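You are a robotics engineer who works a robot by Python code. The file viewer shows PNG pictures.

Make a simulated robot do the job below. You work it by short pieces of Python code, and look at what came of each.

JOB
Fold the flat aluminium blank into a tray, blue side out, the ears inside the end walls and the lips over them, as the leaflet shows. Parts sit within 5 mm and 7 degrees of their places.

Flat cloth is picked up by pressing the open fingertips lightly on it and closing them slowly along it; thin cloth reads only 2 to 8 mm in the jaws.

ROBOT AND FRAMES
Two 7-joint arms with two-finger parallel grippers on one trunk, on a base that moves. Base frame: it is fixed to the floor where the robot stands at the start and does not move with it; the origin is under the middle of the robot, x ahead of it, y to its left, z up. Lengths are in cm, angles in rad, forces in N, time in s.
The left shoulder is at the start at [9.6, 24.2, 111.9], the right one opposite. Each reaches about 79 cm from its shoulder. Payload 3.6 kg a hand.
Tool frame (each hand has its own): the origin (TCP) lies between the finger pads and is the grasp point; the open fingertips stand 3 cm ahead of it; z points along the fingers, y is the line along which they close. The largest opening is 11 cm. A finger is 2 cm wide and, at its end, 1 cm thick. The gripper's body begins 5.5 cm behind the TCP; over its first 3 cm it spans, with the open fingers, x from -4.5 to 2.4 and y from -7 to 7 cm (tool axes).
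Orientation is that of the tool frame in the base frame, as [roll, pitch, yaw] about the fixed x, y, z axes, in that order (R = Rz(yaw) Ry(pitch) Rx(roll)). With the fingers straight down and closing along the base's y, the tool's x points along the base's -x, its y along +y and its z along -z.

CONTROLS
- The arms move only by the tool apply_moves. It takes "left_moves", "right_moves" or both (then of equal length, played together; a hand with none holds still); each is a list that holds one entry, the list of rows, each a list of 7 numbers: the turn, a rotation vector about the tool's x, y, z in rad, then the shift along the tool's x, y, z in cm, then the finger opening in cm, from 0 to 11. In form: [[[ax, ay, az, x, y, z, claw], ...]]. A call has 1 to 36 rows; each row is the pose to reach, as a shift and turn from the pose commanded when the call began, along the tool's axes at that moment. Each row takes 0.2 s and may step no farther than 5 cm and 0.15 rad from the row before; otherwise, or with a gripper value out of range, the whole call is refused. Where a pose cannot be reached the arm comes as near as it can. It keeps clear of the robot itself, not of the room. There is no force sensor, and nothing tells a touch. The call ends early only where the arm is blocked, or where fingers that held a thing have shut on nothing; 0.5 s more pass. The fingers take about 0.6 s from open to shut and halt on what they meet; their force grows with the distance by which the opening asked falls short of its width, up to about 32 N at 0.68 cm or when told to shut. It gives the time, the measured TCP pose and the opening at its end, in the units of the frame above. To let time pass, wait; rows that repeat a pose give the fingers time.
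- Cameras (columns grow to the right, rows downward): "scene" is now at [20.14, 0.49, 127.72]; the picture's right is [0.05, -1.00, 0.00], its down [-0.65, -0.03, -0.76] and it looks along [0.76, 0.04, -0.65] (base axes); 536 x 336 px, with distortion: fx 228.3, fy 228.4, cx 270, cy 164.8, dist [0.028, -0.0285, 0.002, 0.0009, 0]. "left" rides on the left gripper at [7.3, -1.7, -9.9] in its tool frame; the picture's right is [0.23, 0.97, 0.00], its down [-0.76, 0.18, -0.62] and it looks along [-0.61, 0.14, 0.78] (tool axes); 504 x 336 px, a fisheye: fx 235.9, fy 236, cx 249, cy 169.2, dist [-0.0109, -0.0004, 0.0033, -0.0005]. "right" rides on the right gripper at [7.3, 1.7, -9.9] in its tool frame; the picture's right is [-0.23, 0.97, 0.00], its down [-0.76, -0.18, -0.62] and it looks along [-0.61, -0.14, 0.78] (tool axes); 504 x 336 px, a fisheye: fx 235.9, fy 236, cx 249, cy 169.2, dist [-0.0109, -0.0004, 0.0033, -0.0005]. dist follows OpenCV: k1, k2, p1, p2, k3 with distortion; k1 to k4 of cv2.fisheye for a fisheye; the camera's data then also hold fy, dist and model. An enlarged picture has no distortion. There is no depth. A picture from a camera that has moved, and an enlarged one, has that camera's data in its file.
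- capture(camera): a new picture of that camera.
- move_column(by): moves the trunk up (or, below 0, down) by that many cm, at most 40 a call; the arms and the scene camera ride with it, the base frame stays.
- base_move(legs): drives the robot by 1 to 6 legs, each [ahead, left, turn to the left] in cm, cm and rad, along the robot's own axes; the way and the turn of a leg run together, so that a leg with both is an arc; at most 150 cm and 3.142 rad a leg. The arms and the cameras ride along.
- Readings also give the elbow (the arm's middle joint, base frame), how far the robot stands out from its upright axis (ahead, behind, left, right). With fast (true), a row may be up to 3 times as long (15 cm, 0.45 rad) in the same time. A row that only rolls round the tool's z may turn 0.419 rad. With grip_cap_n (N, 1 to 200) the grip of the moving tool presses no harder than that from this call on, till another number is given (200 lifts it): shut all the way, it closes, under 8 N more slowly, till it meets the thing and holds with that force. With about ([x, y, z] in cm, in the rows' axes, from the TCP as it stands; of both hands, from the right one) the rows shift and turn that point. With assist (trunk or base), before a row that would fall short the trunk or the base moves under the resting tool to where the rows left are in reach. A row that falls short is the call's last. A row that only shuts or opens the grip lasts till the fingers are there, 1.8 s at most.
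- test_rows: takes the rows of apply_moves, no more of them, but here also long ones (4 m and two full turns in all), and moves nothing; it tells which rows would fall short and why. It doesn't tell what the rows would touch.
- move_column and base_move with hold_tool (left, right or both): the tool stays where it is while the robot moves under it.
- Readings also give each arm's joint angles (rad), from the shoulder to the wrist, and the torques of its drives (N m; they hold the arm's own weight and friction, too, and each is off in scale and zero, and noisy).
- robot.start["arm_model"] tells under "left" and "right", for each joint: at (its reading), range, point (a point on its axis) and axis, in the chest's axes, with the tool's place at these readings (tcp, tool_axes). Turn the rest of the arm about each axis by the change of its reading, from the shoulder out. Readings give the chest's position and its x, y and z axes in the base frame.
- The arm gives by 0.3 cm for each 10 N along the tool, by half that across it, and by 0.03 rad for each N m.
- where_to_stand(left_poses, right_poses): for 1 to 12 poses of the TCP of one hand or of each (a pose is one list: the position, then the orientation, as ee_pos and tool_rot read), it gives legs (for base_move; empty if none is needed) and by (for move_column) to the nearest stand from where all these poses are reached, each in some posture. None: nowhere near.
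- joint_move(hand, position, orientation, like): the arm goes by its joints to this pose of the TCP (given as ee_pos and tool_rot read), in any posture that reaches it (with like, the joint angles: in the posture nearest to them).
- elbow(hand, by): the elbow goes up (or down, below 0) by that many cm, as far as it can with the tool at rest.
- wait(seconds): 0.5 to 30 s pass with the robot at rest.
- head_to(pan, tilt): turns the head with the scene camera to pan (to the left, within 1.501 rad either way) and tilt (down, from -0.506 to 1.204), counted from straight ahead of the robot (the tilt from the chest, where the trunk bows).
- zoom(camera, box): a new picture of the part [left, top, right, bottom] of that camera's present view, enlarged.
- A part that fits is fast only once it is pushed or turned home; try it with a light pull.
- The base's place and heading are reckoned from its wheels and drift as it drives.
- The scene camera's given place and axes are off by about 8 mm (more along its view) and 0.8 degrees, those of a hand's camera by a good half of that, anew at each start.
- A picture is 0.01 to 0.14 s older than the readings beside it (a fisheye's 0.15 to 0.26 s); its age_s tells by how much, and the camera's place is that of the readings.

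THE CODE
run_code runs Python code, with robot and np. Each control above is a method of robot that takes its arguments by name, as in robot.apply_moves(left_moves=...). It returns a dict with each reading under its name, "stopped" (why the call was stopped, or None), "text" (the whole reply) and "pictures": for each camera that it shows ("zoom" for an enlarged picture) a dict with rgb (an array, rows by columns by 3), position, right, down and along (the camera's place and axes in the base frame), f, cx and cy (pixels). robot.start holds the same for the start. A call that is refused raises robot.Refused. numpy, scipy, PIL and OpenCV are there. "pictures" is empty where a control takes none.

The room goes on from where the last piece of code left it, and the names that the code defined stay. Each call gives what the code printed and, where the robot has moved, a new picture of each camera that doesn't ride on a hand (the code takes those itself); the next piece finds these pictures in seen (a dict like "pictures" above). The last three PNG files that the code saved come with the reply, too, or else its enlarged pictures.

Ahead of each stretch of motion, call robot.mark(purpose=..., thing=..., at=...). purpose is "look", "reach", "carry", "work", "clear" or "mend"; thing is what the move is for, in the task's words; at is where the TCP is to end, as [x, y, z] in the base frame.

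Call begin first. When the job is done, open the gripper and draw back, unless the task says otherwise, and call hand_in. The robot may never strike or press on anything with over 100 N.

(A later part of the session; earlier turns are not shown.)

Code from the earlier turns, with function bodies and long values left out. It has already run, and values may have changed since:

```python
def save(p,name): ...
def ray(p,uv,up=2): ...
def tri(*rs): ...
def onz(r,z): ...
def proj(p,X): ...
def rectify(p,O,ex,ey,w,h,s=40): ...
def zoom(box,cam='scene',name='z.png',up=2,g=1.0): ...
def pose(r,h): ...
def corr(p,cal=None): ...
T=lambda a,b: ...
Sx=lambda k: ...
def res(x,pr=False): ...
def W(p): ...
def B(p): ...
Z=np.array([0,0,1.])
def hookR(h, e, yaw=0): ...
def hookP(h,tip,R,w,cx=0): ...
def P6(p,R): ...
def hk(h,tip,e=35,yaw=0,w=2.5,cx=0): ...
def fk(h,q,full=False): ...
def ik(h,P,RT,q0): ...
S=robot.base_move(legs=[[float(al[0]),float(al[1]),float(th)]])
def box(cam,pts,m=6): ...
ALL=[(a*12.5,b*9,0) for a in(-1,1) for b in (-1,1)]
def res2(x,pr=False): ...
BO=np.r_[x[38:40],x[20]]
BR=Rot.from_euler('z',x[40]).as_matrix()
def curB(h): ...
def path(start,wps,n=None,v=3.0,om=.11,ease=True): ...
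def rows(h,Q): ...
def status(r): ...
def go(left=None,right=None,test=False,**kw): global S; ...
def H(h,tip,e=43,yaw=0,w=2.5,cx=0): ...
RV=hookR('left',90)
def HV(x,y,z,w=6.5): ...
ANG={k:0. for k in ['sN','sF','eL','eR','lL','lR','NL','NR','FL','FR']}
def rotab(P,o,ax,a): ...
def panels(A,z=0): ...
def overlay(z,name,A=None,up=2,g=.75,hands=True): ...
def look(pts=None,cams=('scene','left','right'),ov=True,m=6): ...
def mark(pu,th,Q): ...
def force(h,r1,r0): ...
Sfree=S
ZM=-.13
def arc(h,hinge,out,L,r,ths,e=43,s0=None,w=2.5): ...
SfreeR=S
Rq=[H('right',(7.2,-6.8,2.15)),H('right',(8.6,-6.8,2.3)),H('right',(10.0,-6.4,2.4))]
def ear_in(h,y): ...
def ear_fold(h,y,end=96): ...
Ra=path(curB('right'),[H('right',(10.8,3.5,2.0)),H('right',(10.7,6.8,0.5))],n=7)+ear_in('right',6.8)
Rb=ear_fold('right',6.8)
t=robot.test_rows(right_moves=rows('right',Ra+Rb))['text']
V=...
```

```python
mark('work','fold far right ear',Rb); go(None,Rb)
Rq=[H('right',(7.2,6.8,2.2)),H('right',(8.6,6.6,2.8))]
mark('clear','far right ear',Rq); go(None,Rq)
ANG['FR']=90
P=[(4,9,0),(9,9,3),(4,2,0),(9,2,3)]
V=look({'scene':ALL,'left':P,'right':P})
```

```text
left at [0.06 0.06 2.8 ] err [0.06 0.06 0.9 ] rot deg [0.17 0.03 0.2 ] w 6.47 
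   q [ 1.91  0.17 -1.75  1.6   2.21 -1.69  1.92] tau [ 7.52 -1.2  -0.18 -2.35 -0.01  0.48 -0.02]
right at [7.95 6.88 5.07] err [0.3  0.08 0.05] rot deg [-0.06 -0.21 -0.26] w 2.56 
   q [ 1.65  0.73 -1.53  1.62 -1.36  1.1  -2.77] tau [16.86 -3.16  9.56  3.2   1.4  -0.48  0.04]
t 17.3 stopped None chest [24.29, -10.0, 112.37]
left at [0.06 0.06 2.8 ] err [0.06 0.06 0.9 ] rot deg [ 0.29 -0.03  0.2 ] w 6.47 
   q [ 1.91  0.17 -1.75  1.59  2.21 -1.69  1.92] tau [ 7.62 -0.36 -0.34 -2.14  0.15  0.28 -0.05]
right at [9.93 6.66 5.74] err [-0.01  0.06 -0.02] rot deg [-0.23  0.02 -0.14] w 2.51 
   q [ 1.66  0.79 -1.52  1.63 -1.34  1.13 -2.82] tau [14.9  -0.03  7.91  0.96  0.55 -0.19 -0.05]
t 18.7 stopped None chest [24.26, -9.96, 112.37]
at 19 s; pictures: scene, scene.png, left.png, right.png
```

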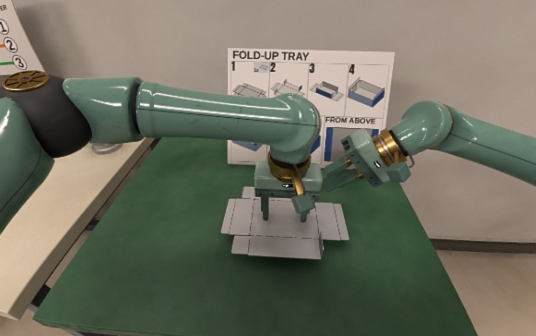

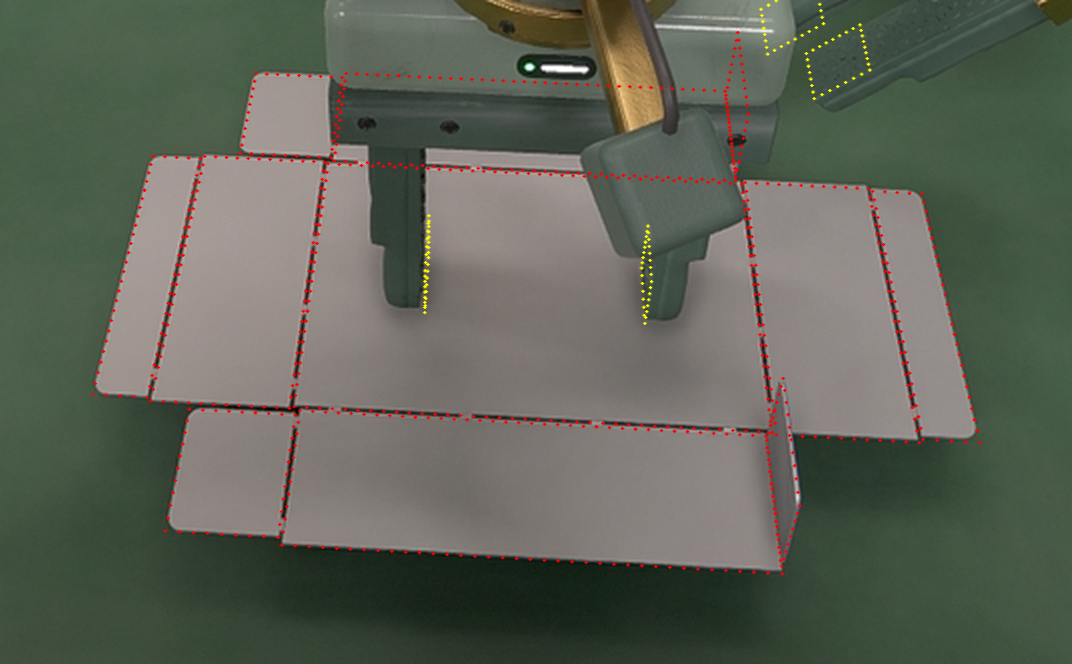

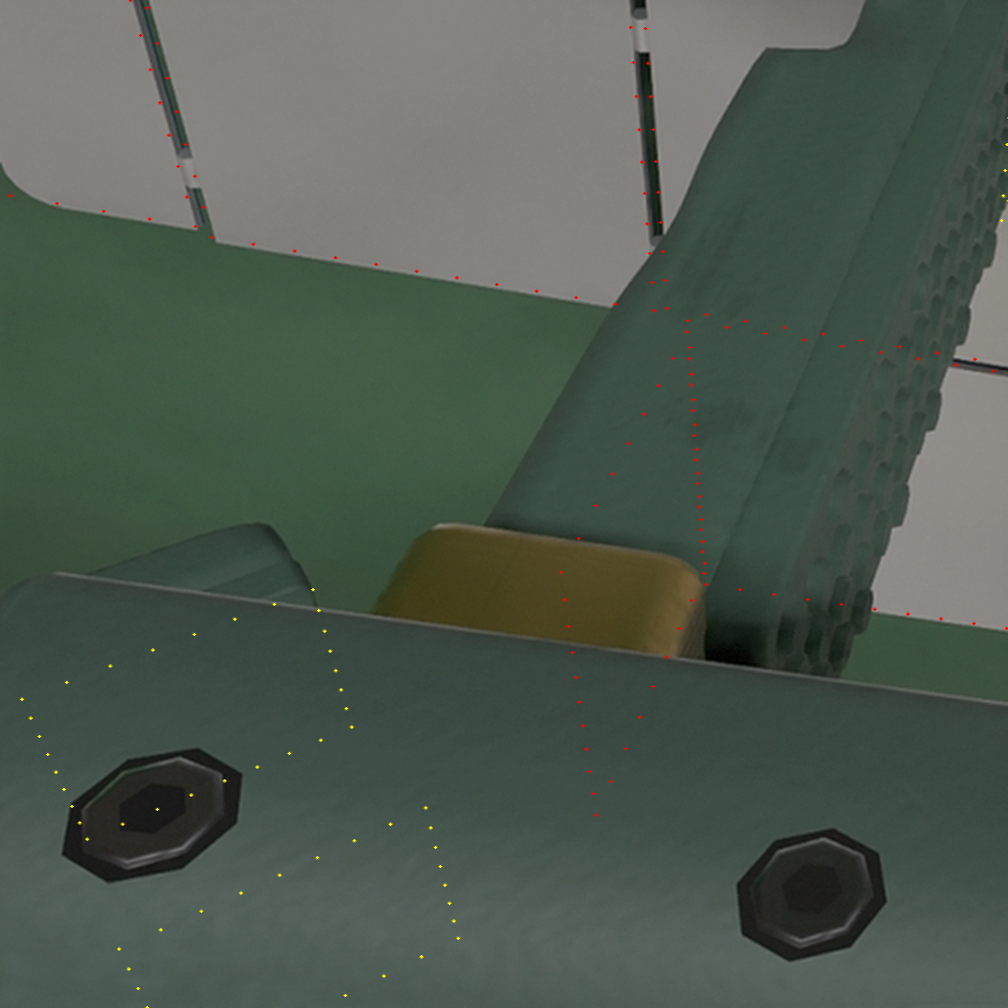

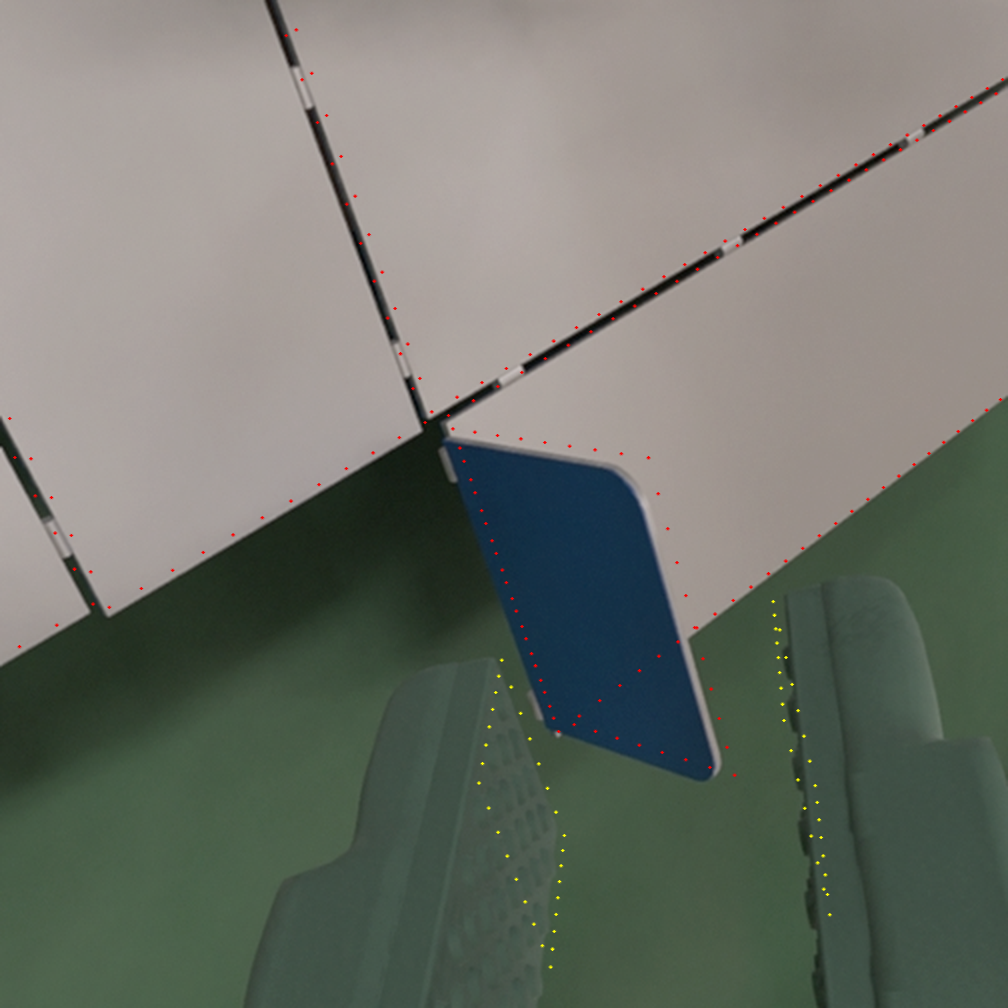

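```python
from scipy.spatial import cKDTree
def boxpts(lo,hi,st=.5):
    ax=[np.linspace(a,b,max(2,int((b-a)/st)+1)) for a,b in zip(lo,hi)]; G=np.stack(np.meshgrid(*ax),-1).reshape(-1,3)
    return G[np.any(np.isclose(G,lo)|np.isclose(G,hi),1)]
def handpts(h,q,fing=True):
    p,R,w=q; s=-1 if h=='left' else 1; w=w/2
    L=[boxpts((-2.4,-5.8,-8.2),(2.4,5.8,-5.5)),boxpts((-4.5,-5.6,-11.5),(2.7,5.6,-6)),boxpts((-3.8,-3.8,-24),(3.8,3.8,-11.5),1),boxpts((6,s*1.9-2.1,-13.5),(10.5,s*1.9+2.1,-8.8))]
    if fing:
        for k in (1,-1):
            L+=[boxpts((-1,w,.3),(1,w+1,3),.2)*[1,k,1],boxpts((-1.05,w,-7),(1.05,w+1.5,.4),.3)*[1,k,1]]
    return np.vstack(L)@R.T+p
def sheetpts(A=None,skip=()):
    L=[]
    for k,P in panels(A or ANG).items():
        if k in skip: continue
        a,b=P[1]-P[0],P[3]-P[0]; U,Vv=np.meshgrid(np.linspace(0,1,int(np.linalg.norm(a)/.15)),np.linspace(0,1,int(np.linalg.norm(b)/.15)))
        L.append(P[0]+U.reshape(-1,1)*a+Vv.reshape(-1,1)*b+[0,0,-.1])
    return np.vstack(L)
def check(Lq,Rq,skip=()):
    Lq=list(Lq or [curB('left')]); Rq=list(Rq or [curB('right')]); n=max(len(Lq),len(Rq)); T=cKDTree(sheetpts(skip=skip)); o=[]
    for i in range(n):
        a=handpts('left',Lq[min(i,len(Lq)-1)]); b=handpts('right',Rq[min(i,len(Rq)-1)])
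        o.append([cKDTree(a).query(b)[0].min(),T.query(a)[0].min(),T.query(b)[0].min(),min(a[:,2].min(),b[:,2].min())])
    for nm,r in zip(('hands','L-sheet','R-sheet','minZ'),np.array(o).T): print(nm,np.round(r,1))
RVR=hookR('right',90); print(np.allclose(RVR,RV))
Lq=[HV(0,0,-.2),HV(-.2,0,1.0)]
Lq+=path(Lq[-1],[H('left',(-8,-3,2.2),e=62,w=4),H('left',(-10.6,-6.8,.4))],n=10)
Rq=path(curB('right'),[H('right',(9,2,3.6),e=50,w=3),HV(1.5,0,2.8),HV(0,0,.8)],n=12)
check(Lq,Rq); go(Lq,Rq,test=True)
```

```text
True
hands [2.2 1.7 2.4 3.2 3.8 4.2 4.2 4.4 4.7 5.1 5.6 5.9]
L-sheet [0.1 1.1 1.4 1.6 1.8 1.9 1.8 1.8 1.5 0.9 0.7 1.2]
R-sheet [2.2 2.7 3.  2.9 2.8 2.8 2.8 2.8 2.8 2.9 2.3 0.9]
minZ [-0.2  1.   1.3  1.5  1.7  1.8  1.7  1.7  1.4  0.8  0.2 -0.3]
12 every row is in reach
at 19 s; pictures: scene
```

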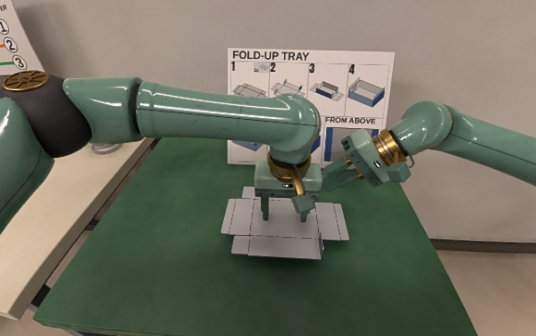

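```python
Rq=[H('right',(8.9,6.2,3.0)),H('right',(9.3,5.2,3.3))]
Rq+=path(Rq[-1],[H('right',(9,2,3.6),e=50,w=3),HV(1.5,0,2.8),HV(0,0,.8)],n=11)
check(Lq,Rq)
mark('reach','near left ear; floor to hold down',Lq); go(Lq,Rq)
V=look({'scene':ALL,'right':[(-7,-8,0),(7,5,0),(7,-8,3),(-7,5,0)],'left':[(-4,-9,0),(-13,-9,0),(-4,2,0),(-13,2,0)]})
```

```text
hands [2.8 3.7 3.5 3.9 4.5 5.2 5.4 5.6 5.9 6.3 6.6 6.7 5.9]
L-sheet [0.1 1.1 1.4 1.6 1.8 1.9 1.8 1.8 1.5 0.9 0.7 1.2 1.2]
R-sheet [2.1 2.6 2.7 3.1 2.9 2.8 2.8 2.8 2.8 2.8 2.9 2.4 0.9]
minZ [-0.2  1.   1.3  1.5  1.7  1.8  1.7  1.7  1.4  0.8  0.2 -0.3 -0.3]
left at [-11.85  -6.76   3.34] err [ 0.1   0.04 -0.02] rot deg [0.06 0.27 0.08] w 2.49 
   q [ 1.39  1.04 -1.35  2.2   2.04 -1.02  1.25] tau [11.51  1.85  6.48 -1.11  0.46  0.69  0.01]
right at [0.07 0.1  3.74] err [ 0.07  0.1  -0.06] rot deg [-0.29 -0.03 -0.32] w 6.58 
   q [ 2.03  0.21 -1.87  1.64 -1.8   1.57 -2.23] tau [16.04  0.75  6.92 -0.71  0.01 -0.04  0.02]
t 22.8 stopped None chest [24.35, -9.95, 112.32]
at 23 s; pictures: scene, scene.png, left.png, right.png
```

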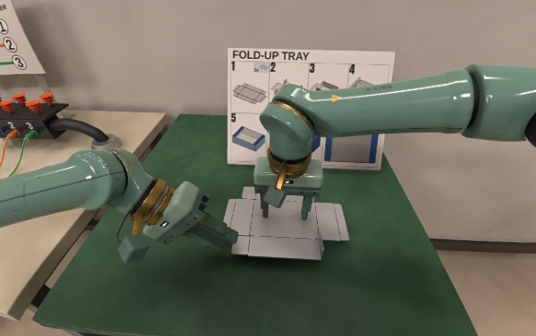

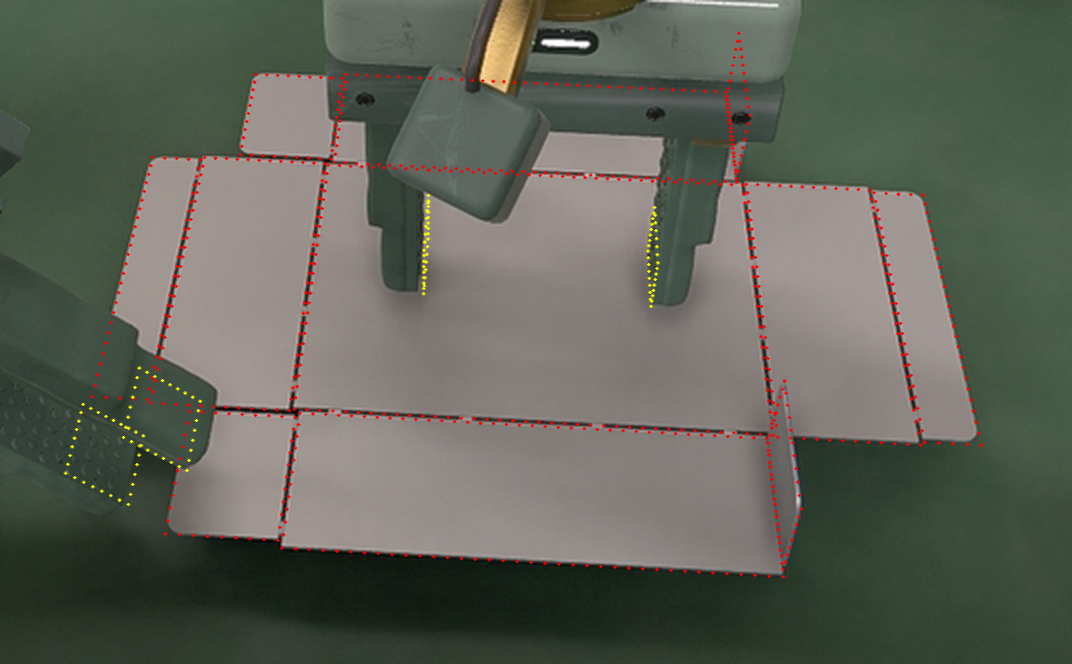

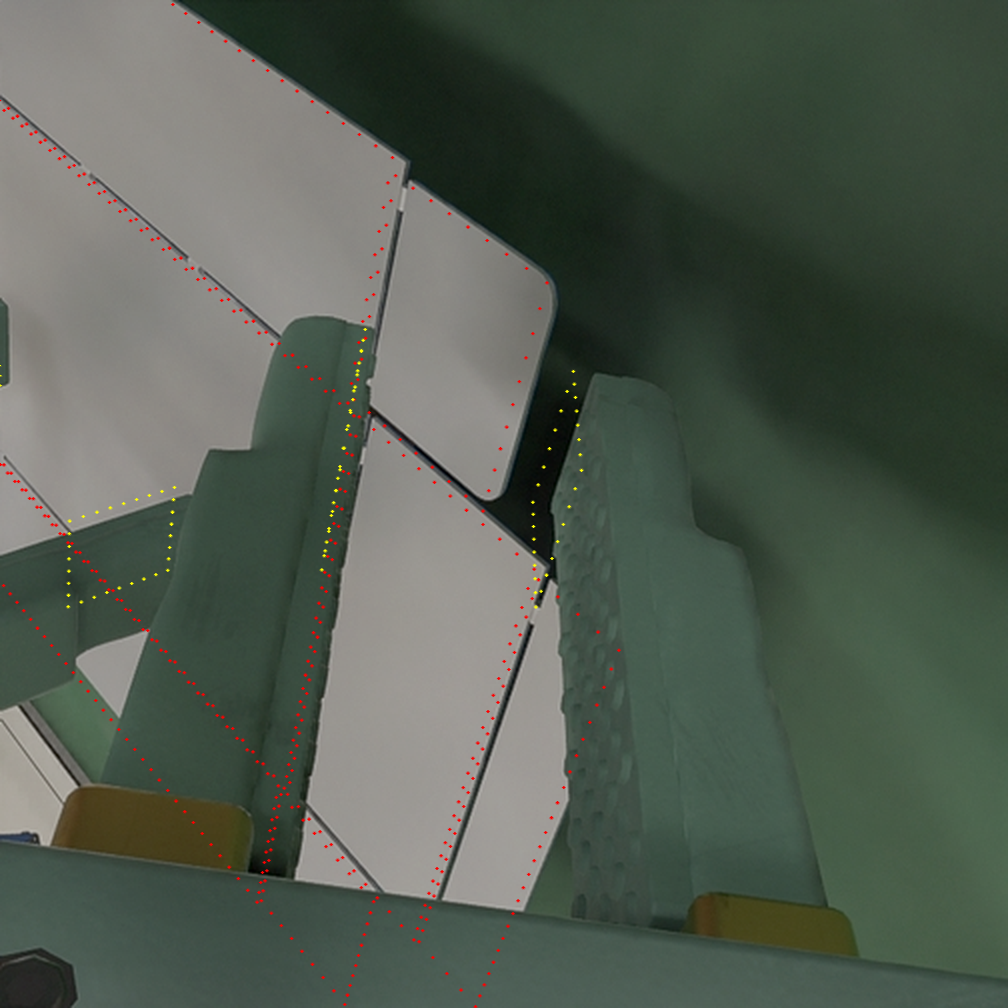

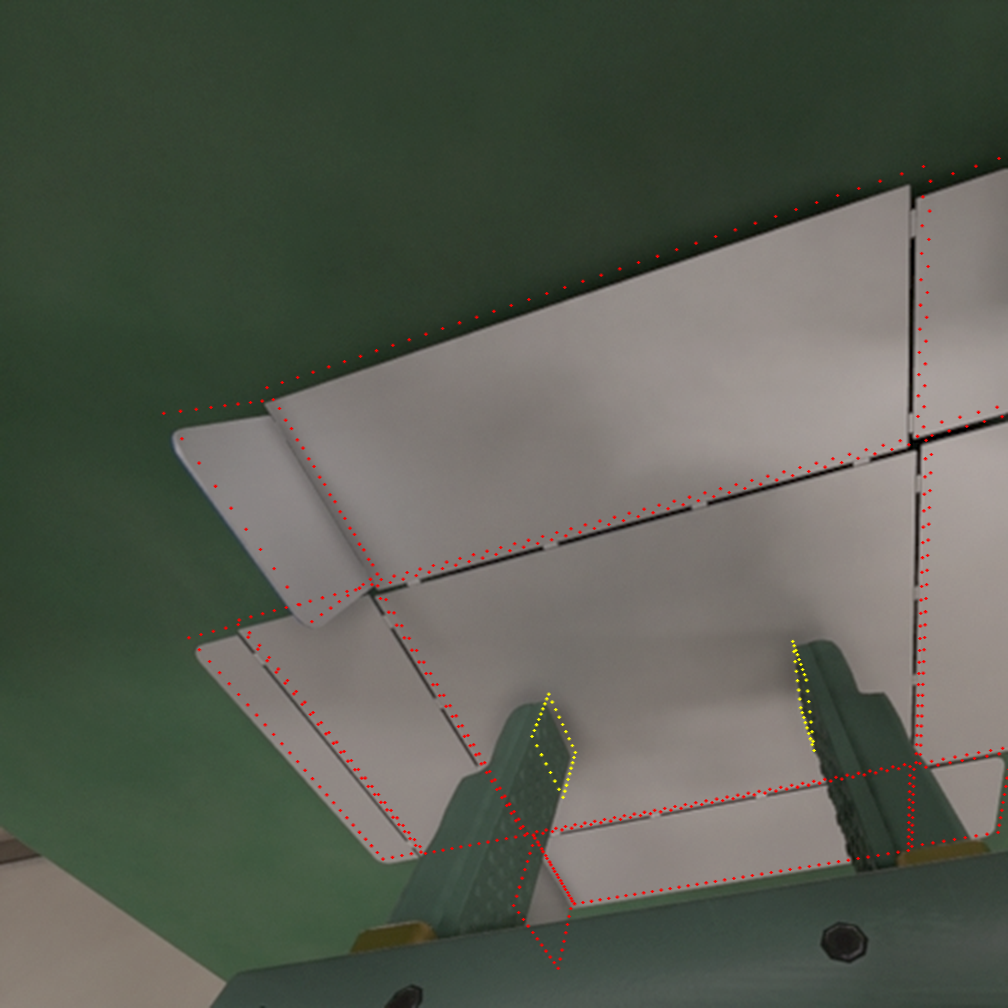

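```python
SfreeR=S
Rq=[HV(0,0,.2),HV(0,0,-.3),HV(0,0,-.8),HV(0,0,-1.1)]
Lq=[H('left',(-10.4,-6.8,.1))]+ear_in('left',-6.8)
mark('reach','near left ear; hold down the floor',Lq); go(Lq,Rq); SfreeL=S
F=force('right',S,SfreeR)[0]; print(F); assert F[2]<-20
Lq=ear_fold('left',-6.8,96.5); mark('work','fold near left ear',Lq); go(Lq); print(force('left',S,SfreeL))
Lq=[H('left',(-7.2,-6.8,2.15)),H('left',(-8.6,-6.7,2.3)),H('left',(-9.8,-6.0,2.4))]
mark('clear','near left ear',Lq); go(Lq); ANG['NL']=90
P=[(-4,-9,0),(-9,-9,3),(-4,-2,0),(-9,-2,3)]
V=look(P)
```

```text
left at [-10.18  -6.83   1.83] err [-0.04 -0.03  0.12] rot deg [0.11 0.27 0.08] w 2.49 
   q [ 1.36  0.99 -1.37  2.19  1.95 -0.98  1.28] tau [12.07  1.57  6.74 -1.09  0.45  0.65  0.04]
right at [-0.03  0.14  2.89] err [-0.03  0.14  0.99] rot deg [ 0.23  0.03 -0.37] w 6.57 
   q [ 2.01  0.2  -1.87  1.64 -1.82  1.55 -2.21] tau [ 6.12 -1.78  0.7   0.83  0.22 -0.37  0.03]
t 24.7 stopped None chest [24.15, -10.08, 112.23]
[ -2.88  -0.31 -24.  ]
left at [-7.7  -6.78  5.07] err [-0.07  0.02  0.05] rot deg [0.06 0.27 0.14] w 2.55 
   q [ 1.46  0.92 -1.36  2.2   1.96 -1.03  1.43] tau [12.73 -0.72  7.9  -1.38  0.34  1.46 -0.01]
right at [-0.03  0.13  2.89] err [-0.03  0.13  0.99] rot deg [ 0.23 -0.03 -0.03] w 6.57 
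   q [ 2.01  0.2  -1.87  1.64 -1.82  1.55 -2.21] tau [ 5.85 -2.52  1.22  0.75  0.4  -0.42  0.11]
t 27.2 stopped None chest [24.11, -10.04, 112.24]
(array([5.77, 2.67, 0.51]), array([-0.03, -0.64,  0.16, -0.05,  0.01, -0.08, -0.05]))
left at [-10.97  -5.88   5.36] err [ 0.18  0.12 -0.  ] rot deg [ 0.   -0.02  0.08] w 2.48 
   q [ 1.44  1.01 -1.32  2.18  2.08 -1.06  1.29] tau [12.34  1.45  6.79 -1.    0.33  0.68  0.13]
right at [-0.04  0.14  2.89] err [-0.04  0.14  0.99] rot deg [ 0.23 -0.03 -0.03] w 6.57 
   q [ 2.01  0.2  -1.87  1.64 -1.82  1.55 -2.21] tau [ 6.17 -1.18  0.94  0.98  0.22 -0.31  0.03]
t 28.3 stopped None chest [24.15, -10.08, 112.23]
at 28 s; pictures: scene, scene.png, left.png, right.png
```

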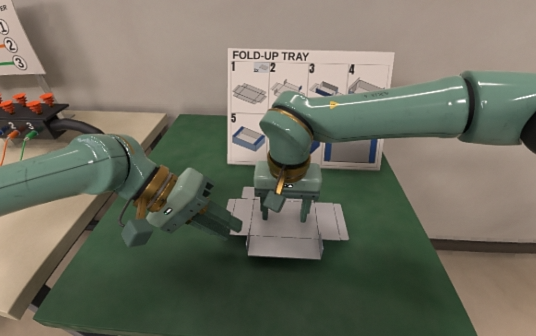

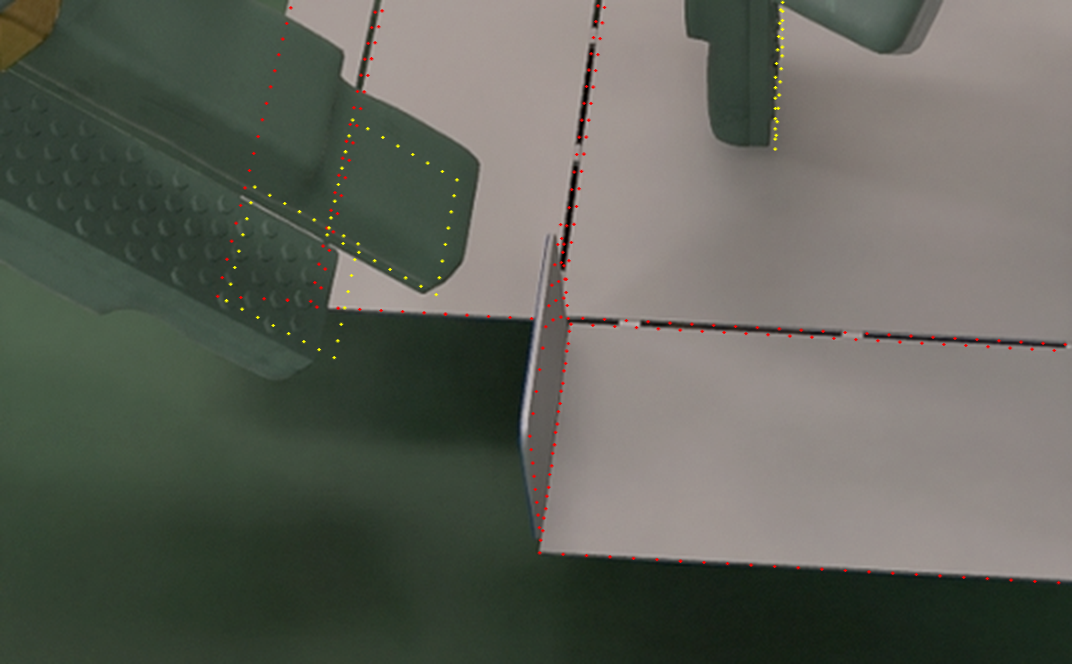

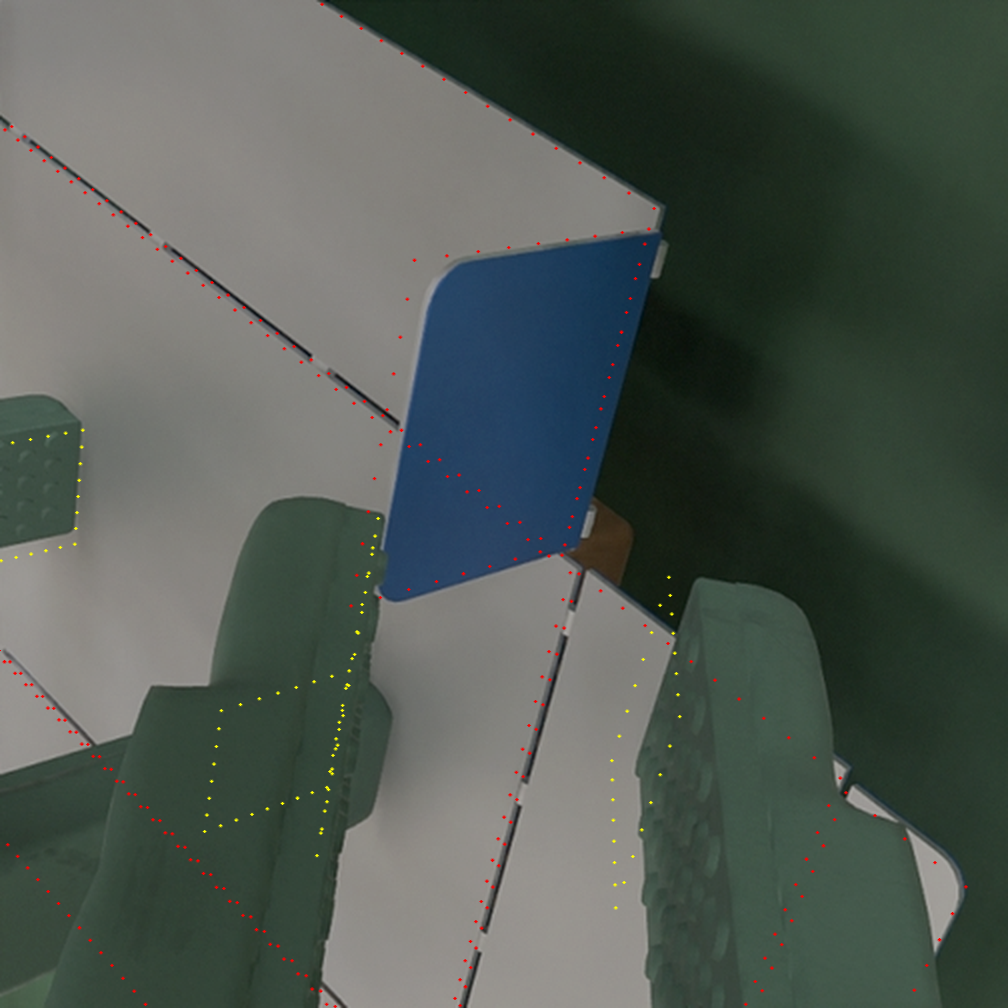

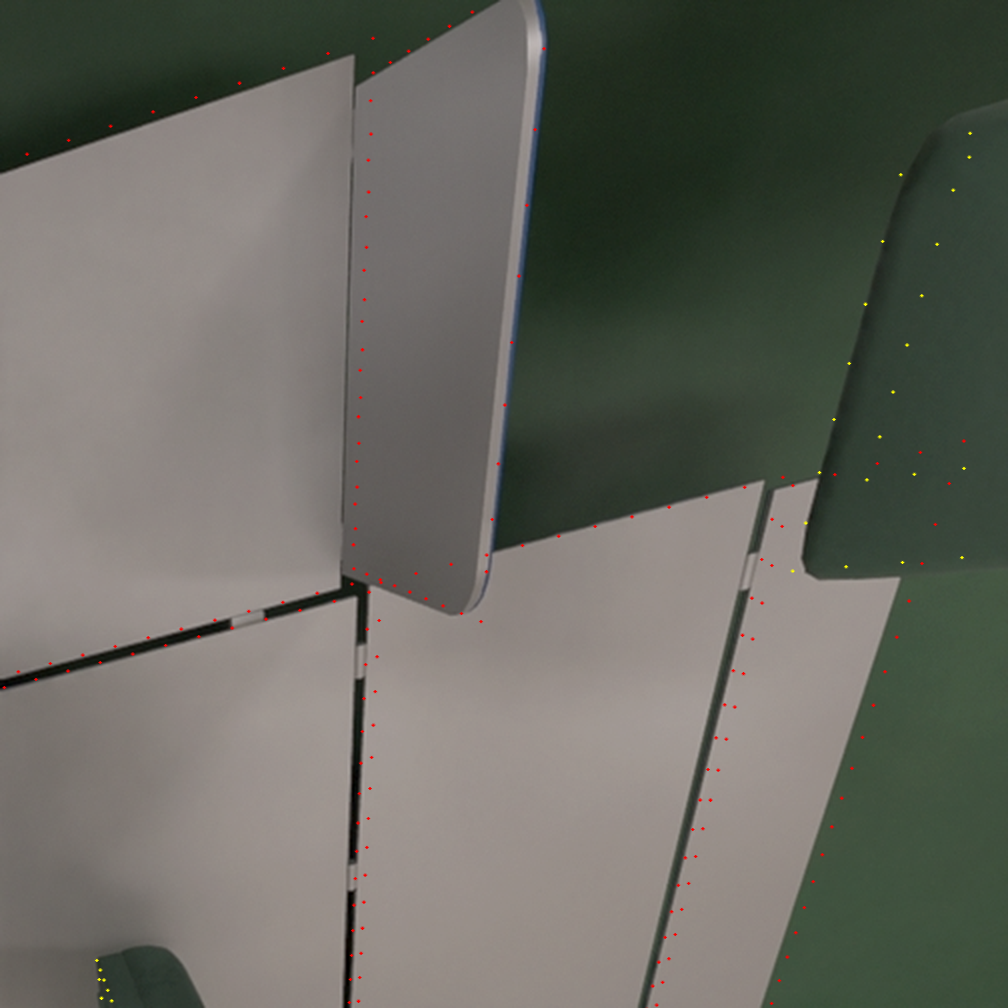

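```python
La=path(curB('left'),[H('left',(-10.8,3.5,2.0)),H('left',(-10.7,6.8,0.5))],n=7)+ear_in('left',6.8)
La[-1]=H('left',(-8.85,6.8,-1.3))
Lb=ear_fold('left',6.8,98)
t=robot.test_rows(left_moves=rows('left',La+Lb))['text']; print(t); assert 'every row' in t
mark('reach','far left ear',La); go(La)
mark('work','fold far left ear',Lb); go(Lb)
Lq=[H('left',(-7.0,7.0,2.15)),H('left',(-7.9,8.0,2.2))]
mark('clear','far left ear',Lq); go(Lq); ANG['FL']=90
P=[(-4,9,0),(-9,9,3),(-4,2,0),(-9,2,3)]
V=look({'scene':ALL,'left':P},cams=('scene','left'))
```

```text
every row is in reach
left at [-10.15   6.7    1.76] err [ 0.04 -0.1   0.1 ] rot deg [ 0.   -0.02  0.08] w 2.48 
   q [ 1.42  0.72 -1.29  1.59  2.25 -1.21  1.  ] tau [15.91  1.87  7.64 -0.22  0.56  0.69  0.12]
right at [-0.05  0.13  2.89] err [-0.05  0.13  0.99] rot deg [ 0.23 -0.03 -0.14] w 6.57 
   q [ 2.01  0.2  -1.87  1.64 -1.82  1.55 -2.21] tau [ 5.94 -0.84  0.94  0.77  0.17 -0.3   0.05]
t 30.7 stopped None chest [24.15, -10.07, 112.23]
left at [-7.76  6.86  5.08] err [-0.19  0.06  0.06] rot deg [-0.    0.21  0.2 ] w 2.56 
   q [ 1.51  0.68 -1.32  1.61  2.25 -1.22  1.1 ] tau [16.81 -2.26  8.4   0.11  1.24  1.45  0.09]
right at [-0.05  0.14  2.89] err [-0.05  0.14  0.99] rot deg [ 0.29  0.02 -0.6 ] w 6.57 
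   q [ 2.01  0.2  -1.87  1.64 -1.82  1.55 -2.21] tau [ 6.3  -2.09  1.22  0.92  0.16 -0.52 -0.09]
t 33.0 stopped None chest [24.19, -9.95, 112.26]
left at [-9.27  8.1   5.34] err [-0.03  0.1   0.18] rot deg [-0.11 -0.07  0.08] w 2.48 
   q [ 1.51  0.68 -1.3   1.55  2.31 -1.26  1.05] tau [17.14  0.41  7.96 -1.04  0.67  0.55  0.05]
right at [-0.05  0.14  2.89] err [-0.05  0.14  0.99] rot deg [ 0.29  0.02 -0.6 ] w 6.57 
   q [ 2.01  0.2  -1.87  1.64 -1.82  1.55 -2.21] tau [ 5.79 -0.93  0.82  1.09  0.11 -0.4  -0.12]
t 33.9 stopped None chest [24.2, -10.0, 112.25]
at 34 s; pictures: scene, scene.png, left.png
```

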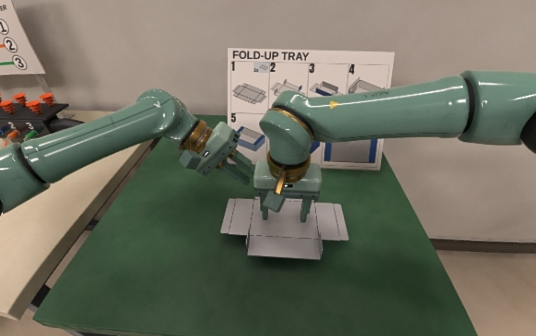

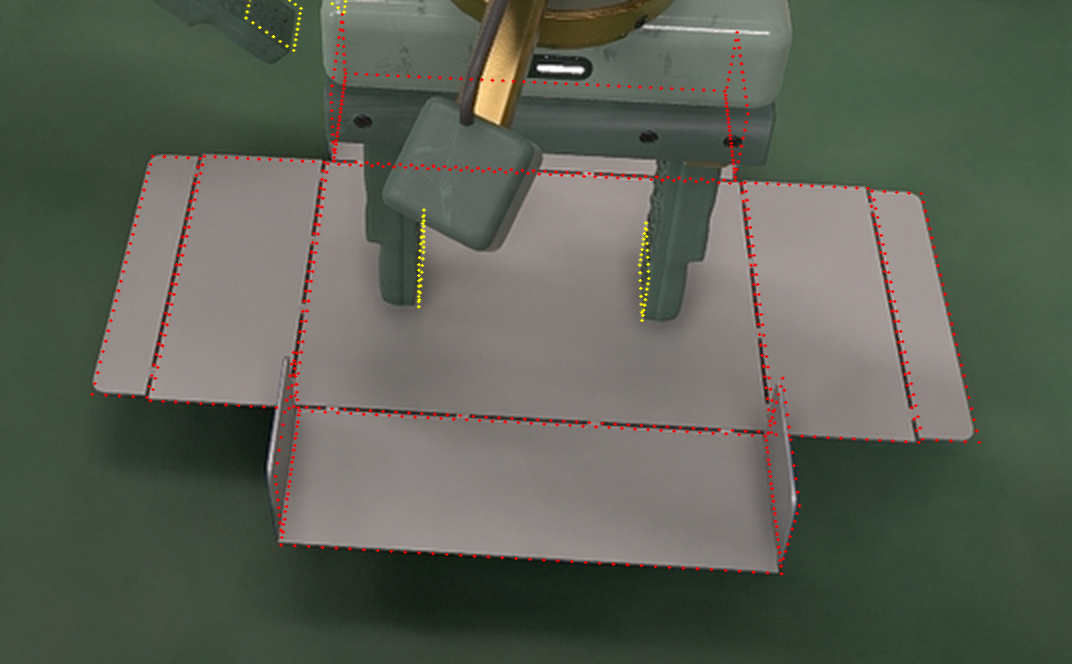

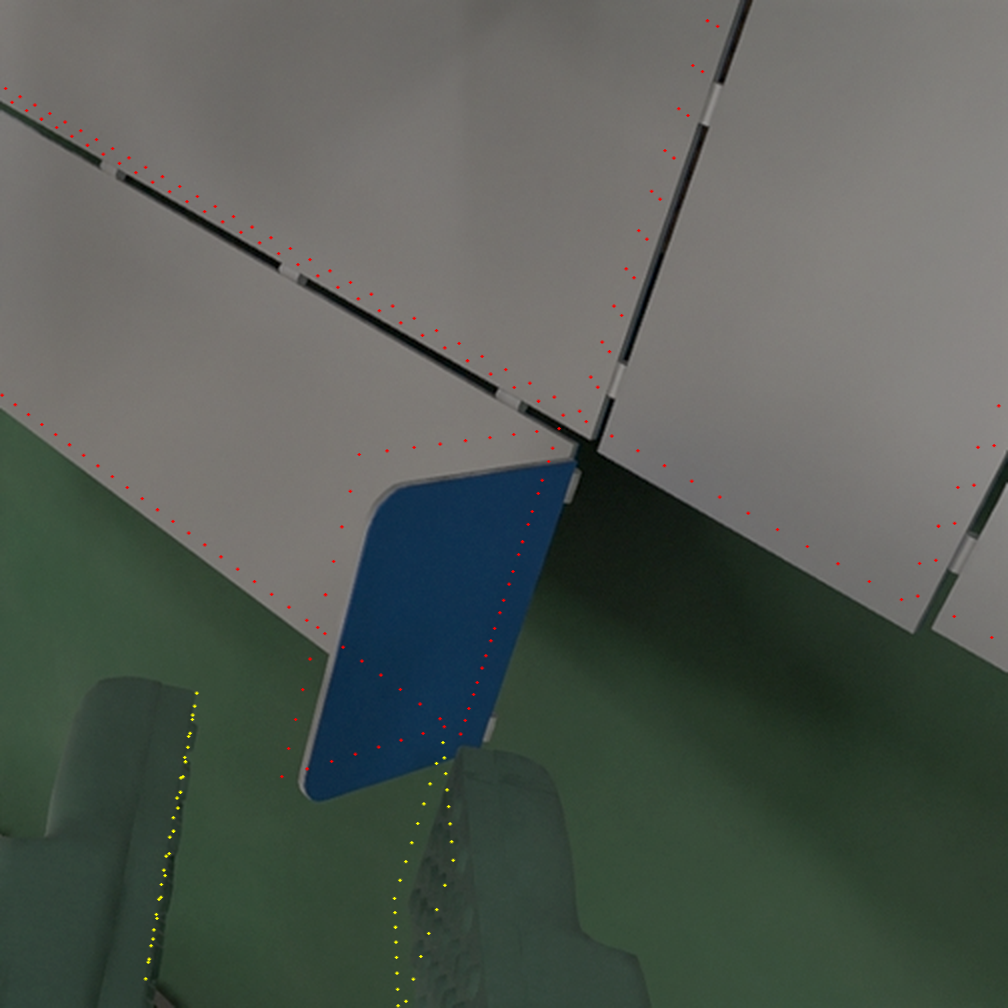

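```python
def wall(h,sy,Xc,ths,e=32,phi=28,w=3.2,r=3.2,ds=.3,off=0):
    yaw=(-phi if h=='left' else phi)*sy; R=hookR(h,e,yaw); d=R[:,2]; dp=d/np.linalg.norm(d[1:]); ee=np.degrees(np.arcsin(-dp[2]))
    out=np.array([0,sy,0.]); hinge=np.array([0,sy*4.5,ZM]); s1=4-r; Q=[]
    mk=lambda tip:(hookP(h,tip,R,w,cx=sy),R,w)
    for t in ths:
        a=np.radians(t); u=np.cos(a)*out+np.sin(a)*Z; nn=np.sin(a)*out-np.cos(a)*Z
        if t<ee: tip=hinge+.06*nn+4*u+np.interp(t,[0,ee],[s1+ds,s1])*dp+[Xc-s1*dp[0],0,0]
        else: tip=hinge+.06*nn+r*u+[Xc,0,0]
        Q.append(mk(tip))
    n=np.sin(np.radians(ee))*out-np.cos(np.radians(ee))*Z
    e0=hinge-.06*Z+4*out+[Xc-s1*dp[0],0,0]
    IN=[mk(e0+c*n+s*dp) for c,s in ((.9,-.6),(.55,.3),(.3,s1+ds))]
    return IN,Q
def leafclear(h,Q):
    n=np.array([0,-.82,.57]); o=[]
    for q in Q:
        P=handpts(h,q); P=P[P[:,0]>-18]; o.append(((P-[0,19.3,-3])@n).min())
    return np.round(o,1)
IN,Lb=wall('left',1,-4.3,[3,13,24,35,46,57,68,78,87,93,97])
La=path(curB('left'),[H('left',(-7.0,11.0,1.8),e=39,yaw=-10,w=2.8),IN[0]],n=7)+IN[1:]
check(La,None); check(Lb,None); print(leafclear('left',La)); go(La+Lb,test=True)
print(np.array([p+R@[1,w/2,3] for p,R,w in La+Lb]))
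```

```text
hands [4.  5.2 5.5 5.4 5.4 5.5 5.6 5.2 4.3]
L-sheet [1.3 1.6 1.8 1.6 1.4 1.2 1.1 0.6 0.4]
R-sheet [0. 0. 0. 0. 0. 0. 0. 0. 0.]
minZ [-1.1 -1.1 -1.1 -1.1 -1.1 -1.1 -1.1 -1.6 -2.1]
hands [4.1 4.1 3.5 2.8 2.2 1.6 1.1 0.5 0.1 0.1 0. ]
L-sheet [0.1 0.  0.1 0.1 0.  0.1 0.1 0.2 0.3 0.3 0.3]
R-sheet [0. 0. 0. 0. 0. 0. 0. 0. 0. 0. 0.]
minZ [-1.7 -1.1 -1.1 -1.1 -1.1 -1.1 -1.1 -1.1 -1.1 -1.1 -1.1]
[8.7 6.8 5.6 4.8 3.9 3.1 2.5 2.8 3.1]
20 every row is in reach
[[-7.69  8.23  2.14]
 [-7.4   9.63  1.97]
 [-7.06  9.97  1.71]
 [-6.71  9.85  1.31]
 [-6.37  9.74  0.77]
 [-6.09  9.64  0.21]
 [-5.88  9.58 -0.25]
 [-4.86  8.76 -0.76]
 [-3.96  8.08 -1.25]
 [-3.98  7.85 -0.85]
 [-4.04  7.79 -0.11]
 [-4.11  7.6   0.67]
 [-4.18  7.27  1.39]
 [-4.25  6.82  2.03]
 [-4.3   6.29  2.52]
 [-4.3   5.75  2.81]
 [-4.3   5.22  2.99]
 [-4.3   4.73  3.06]
 [-4.3   4.39  3.07]
 [-4.3   4.17  3.05]]
at 34 s; pictures: scene
```

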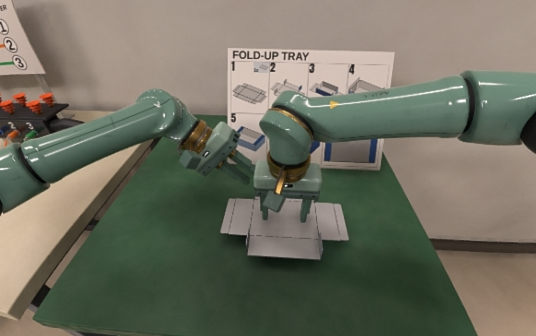

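```python
KW=dict(e=27,phi=27,w=2.1)
IN,Lb=wall('left',1,-4.3,[3,13,24,35,46,57,68,78,87,93,97],**KW)
La=path(curB('left'),[H('left',(-7.0,11.0,1.8),e=38,yaw=-10,w=2.3),IN[0]],n=7)+IN[1:]
check(La,None); check(Lb,None); print(leafclear('left',La)); go(La+Lb,test=True)
print(np.array([p+R@[1,w/2,3] for p,R,w in La+Lb]))
```

```text
hands [4.1 5.4 5.8 5.9 6.1 6.4 6.7 6.2 5.2]
L-sheet [1.2 1.6 1.7 1.5 1.4 1.2 1.1 0.6 0.4]
R-sheet [0. 0. 0. 0. 0. 0. 0. 0. 0.]
minZ [-1.1 -1.1 -1.1 -1.1 -1.1 -1.1 -1.2 -1.7 -2.1]
hands [5.  5.  4.3 3.6 2.9 2.3 1.7 1.1 0.7 0.4 0.3]
L-sheet [0.1 0.  0.  0.1 0.  0.  0.  0.1 0.1 0.1 0.1]
R-sheet [0. 0. 0. 0. 0. 0. 0. 0. 0. 0. 0.]
minZ [-1.7 -1.1 -1.1 -1.1 -1.1 -1.1 -1.1 -1.1 -1.1 -1.1 -1.1]
[8.6 6.6 5.3 4.3 3.2 2.2 1.3 1.8 2.1]
20 every row is in reach
[[-7.68  8.23  2.14]
 [-7.38  9.62  1.97]
 [-7.07  9.99  1.7 ]
 [-6.75  9.9   1.27]
 [-6.48  9.78  0.71]
 [-6.27  9.67  0.13]
 [-6.13  9.57 -0.34]
 [-4.95  8.71 -0.78]
 [-3.91  7.99 -1.21]
 [-3.93  7.78 -0.79]
 [-4.01  7.73 -0.05]
 [-4.1   7.55  0.73]
 [-4.19  7.22  1.46]
 [-4.28  6.78  2.1 ]
 [-4.3   6.29  2.52]
 [-4.3   5.75  2.81]
 [-4.3   5.22  2.99]
 [-4.3   4.73  3.06]
 [-4.3   4.39  3.07]
 [-4.3   4.17  3.05]]
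at 34 s; pictures: scene
```

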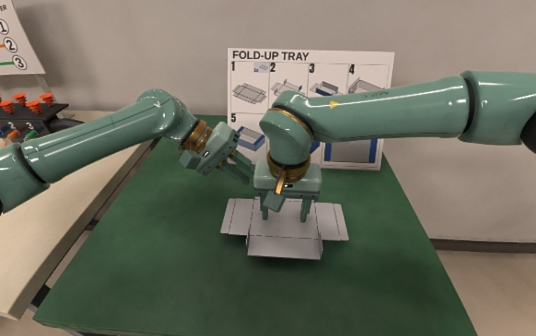

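```python
def measB(h):
    p,R=pose(S,h); return B(p),BR.T@R,S[h+'_gripper_width']
KW=dict(e=29,phi=26,w=2.0,r=3.15)
IN,Lb=wall('left',1,-4.4,[3,13,24,35,46,57,68,78,87,93,97],**KW)
La=path(curB('left'),[H('left',(-7.0,10.8,1.8),e=38,yaw=-10,w=2.3),IN[0]],n=7)+IN[1:]
check(La,[measB('right')]); check(Lb,[measB('right')]); print(leafclear('left',La))
t=robot.test_rows(left_moves=rows('left',La+Lb))['text']; print(t); assert 'every row' in t and leafclear('left',La).min()>1.5
mark('reach','far long wall',La); go(La); SfreeL=S
V=look({'scene':[(-22,20,0),(0,0,0),(-22,0,0),(0,20,10)],'left':[(-9,10,0),(0,10,0),(-9,2,3),(0,2,3)],'right':[(-9,10,0),(7,10,0),(-9,2,0),(7,2,0)]})
```

```text
hands [4.2 5.3 5.8 6.1 6.4 6.8 7.2 6.  4.8]
L-sheet [1.2 1.4 1.6 1.5 1.3 1.2 1.1 0.6 0.4]
R-sheet [0. 0. 0. 0. 0. 0. 0. 0. 0.]
minZ [-0.1 -0.1 -0.1 -0.1 -0.1 -0.7 -1.2 -1.6 -2.2]
hands [4.6 4.6 4.5 4.2 3.4 2.7 2.1 1.6 1.3 1.1 1.1]
L-sheet [0.1 0.  0.  0.1 0.1 0.  0.1 0.  0.1 0.1 0.1]
R-sheet [0. 0. 0. 0. 0. 0. 0. 0. 0. 0. 0.]
minZ [-1.7 -1.  -0.2 -0.1 -0.1 -0.1 -0.1 -0.1 -0.1 -0.1 -0.1]
[8.8 7.  5.6 4.6 3.5 2.7 1.8 2.2 2.5]
every row is in reach
left at [-5.46  9.78  1.08] err [ 0.05 -0.08  0.03] rot deg [ 0.   -0.13  0.06] w 2.17 
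   q [ 1.32  0.24 -0.91  0.82  2.61 -2.    0.69] tau [18.75  0.39  4.08  1.17  1.03  0.55  0.04]
right at [-0.06  0.13  2.89] err [-0.06  0.13  0.99] rot deg [ 0.29  0.02 -0.49] w 6.57 
   q [ 2.01  0.2  -1.87  1.64 -1.82  1.55 -2.21] tau [ 6.64 -1.49  0.92  0.97  0.15 -0.18 -0.04]
t 36.2 stopped None chest [24.19, -10.0, 112.27]
at 36 s; pictures: scene, scene.png, left.png, right.png
```

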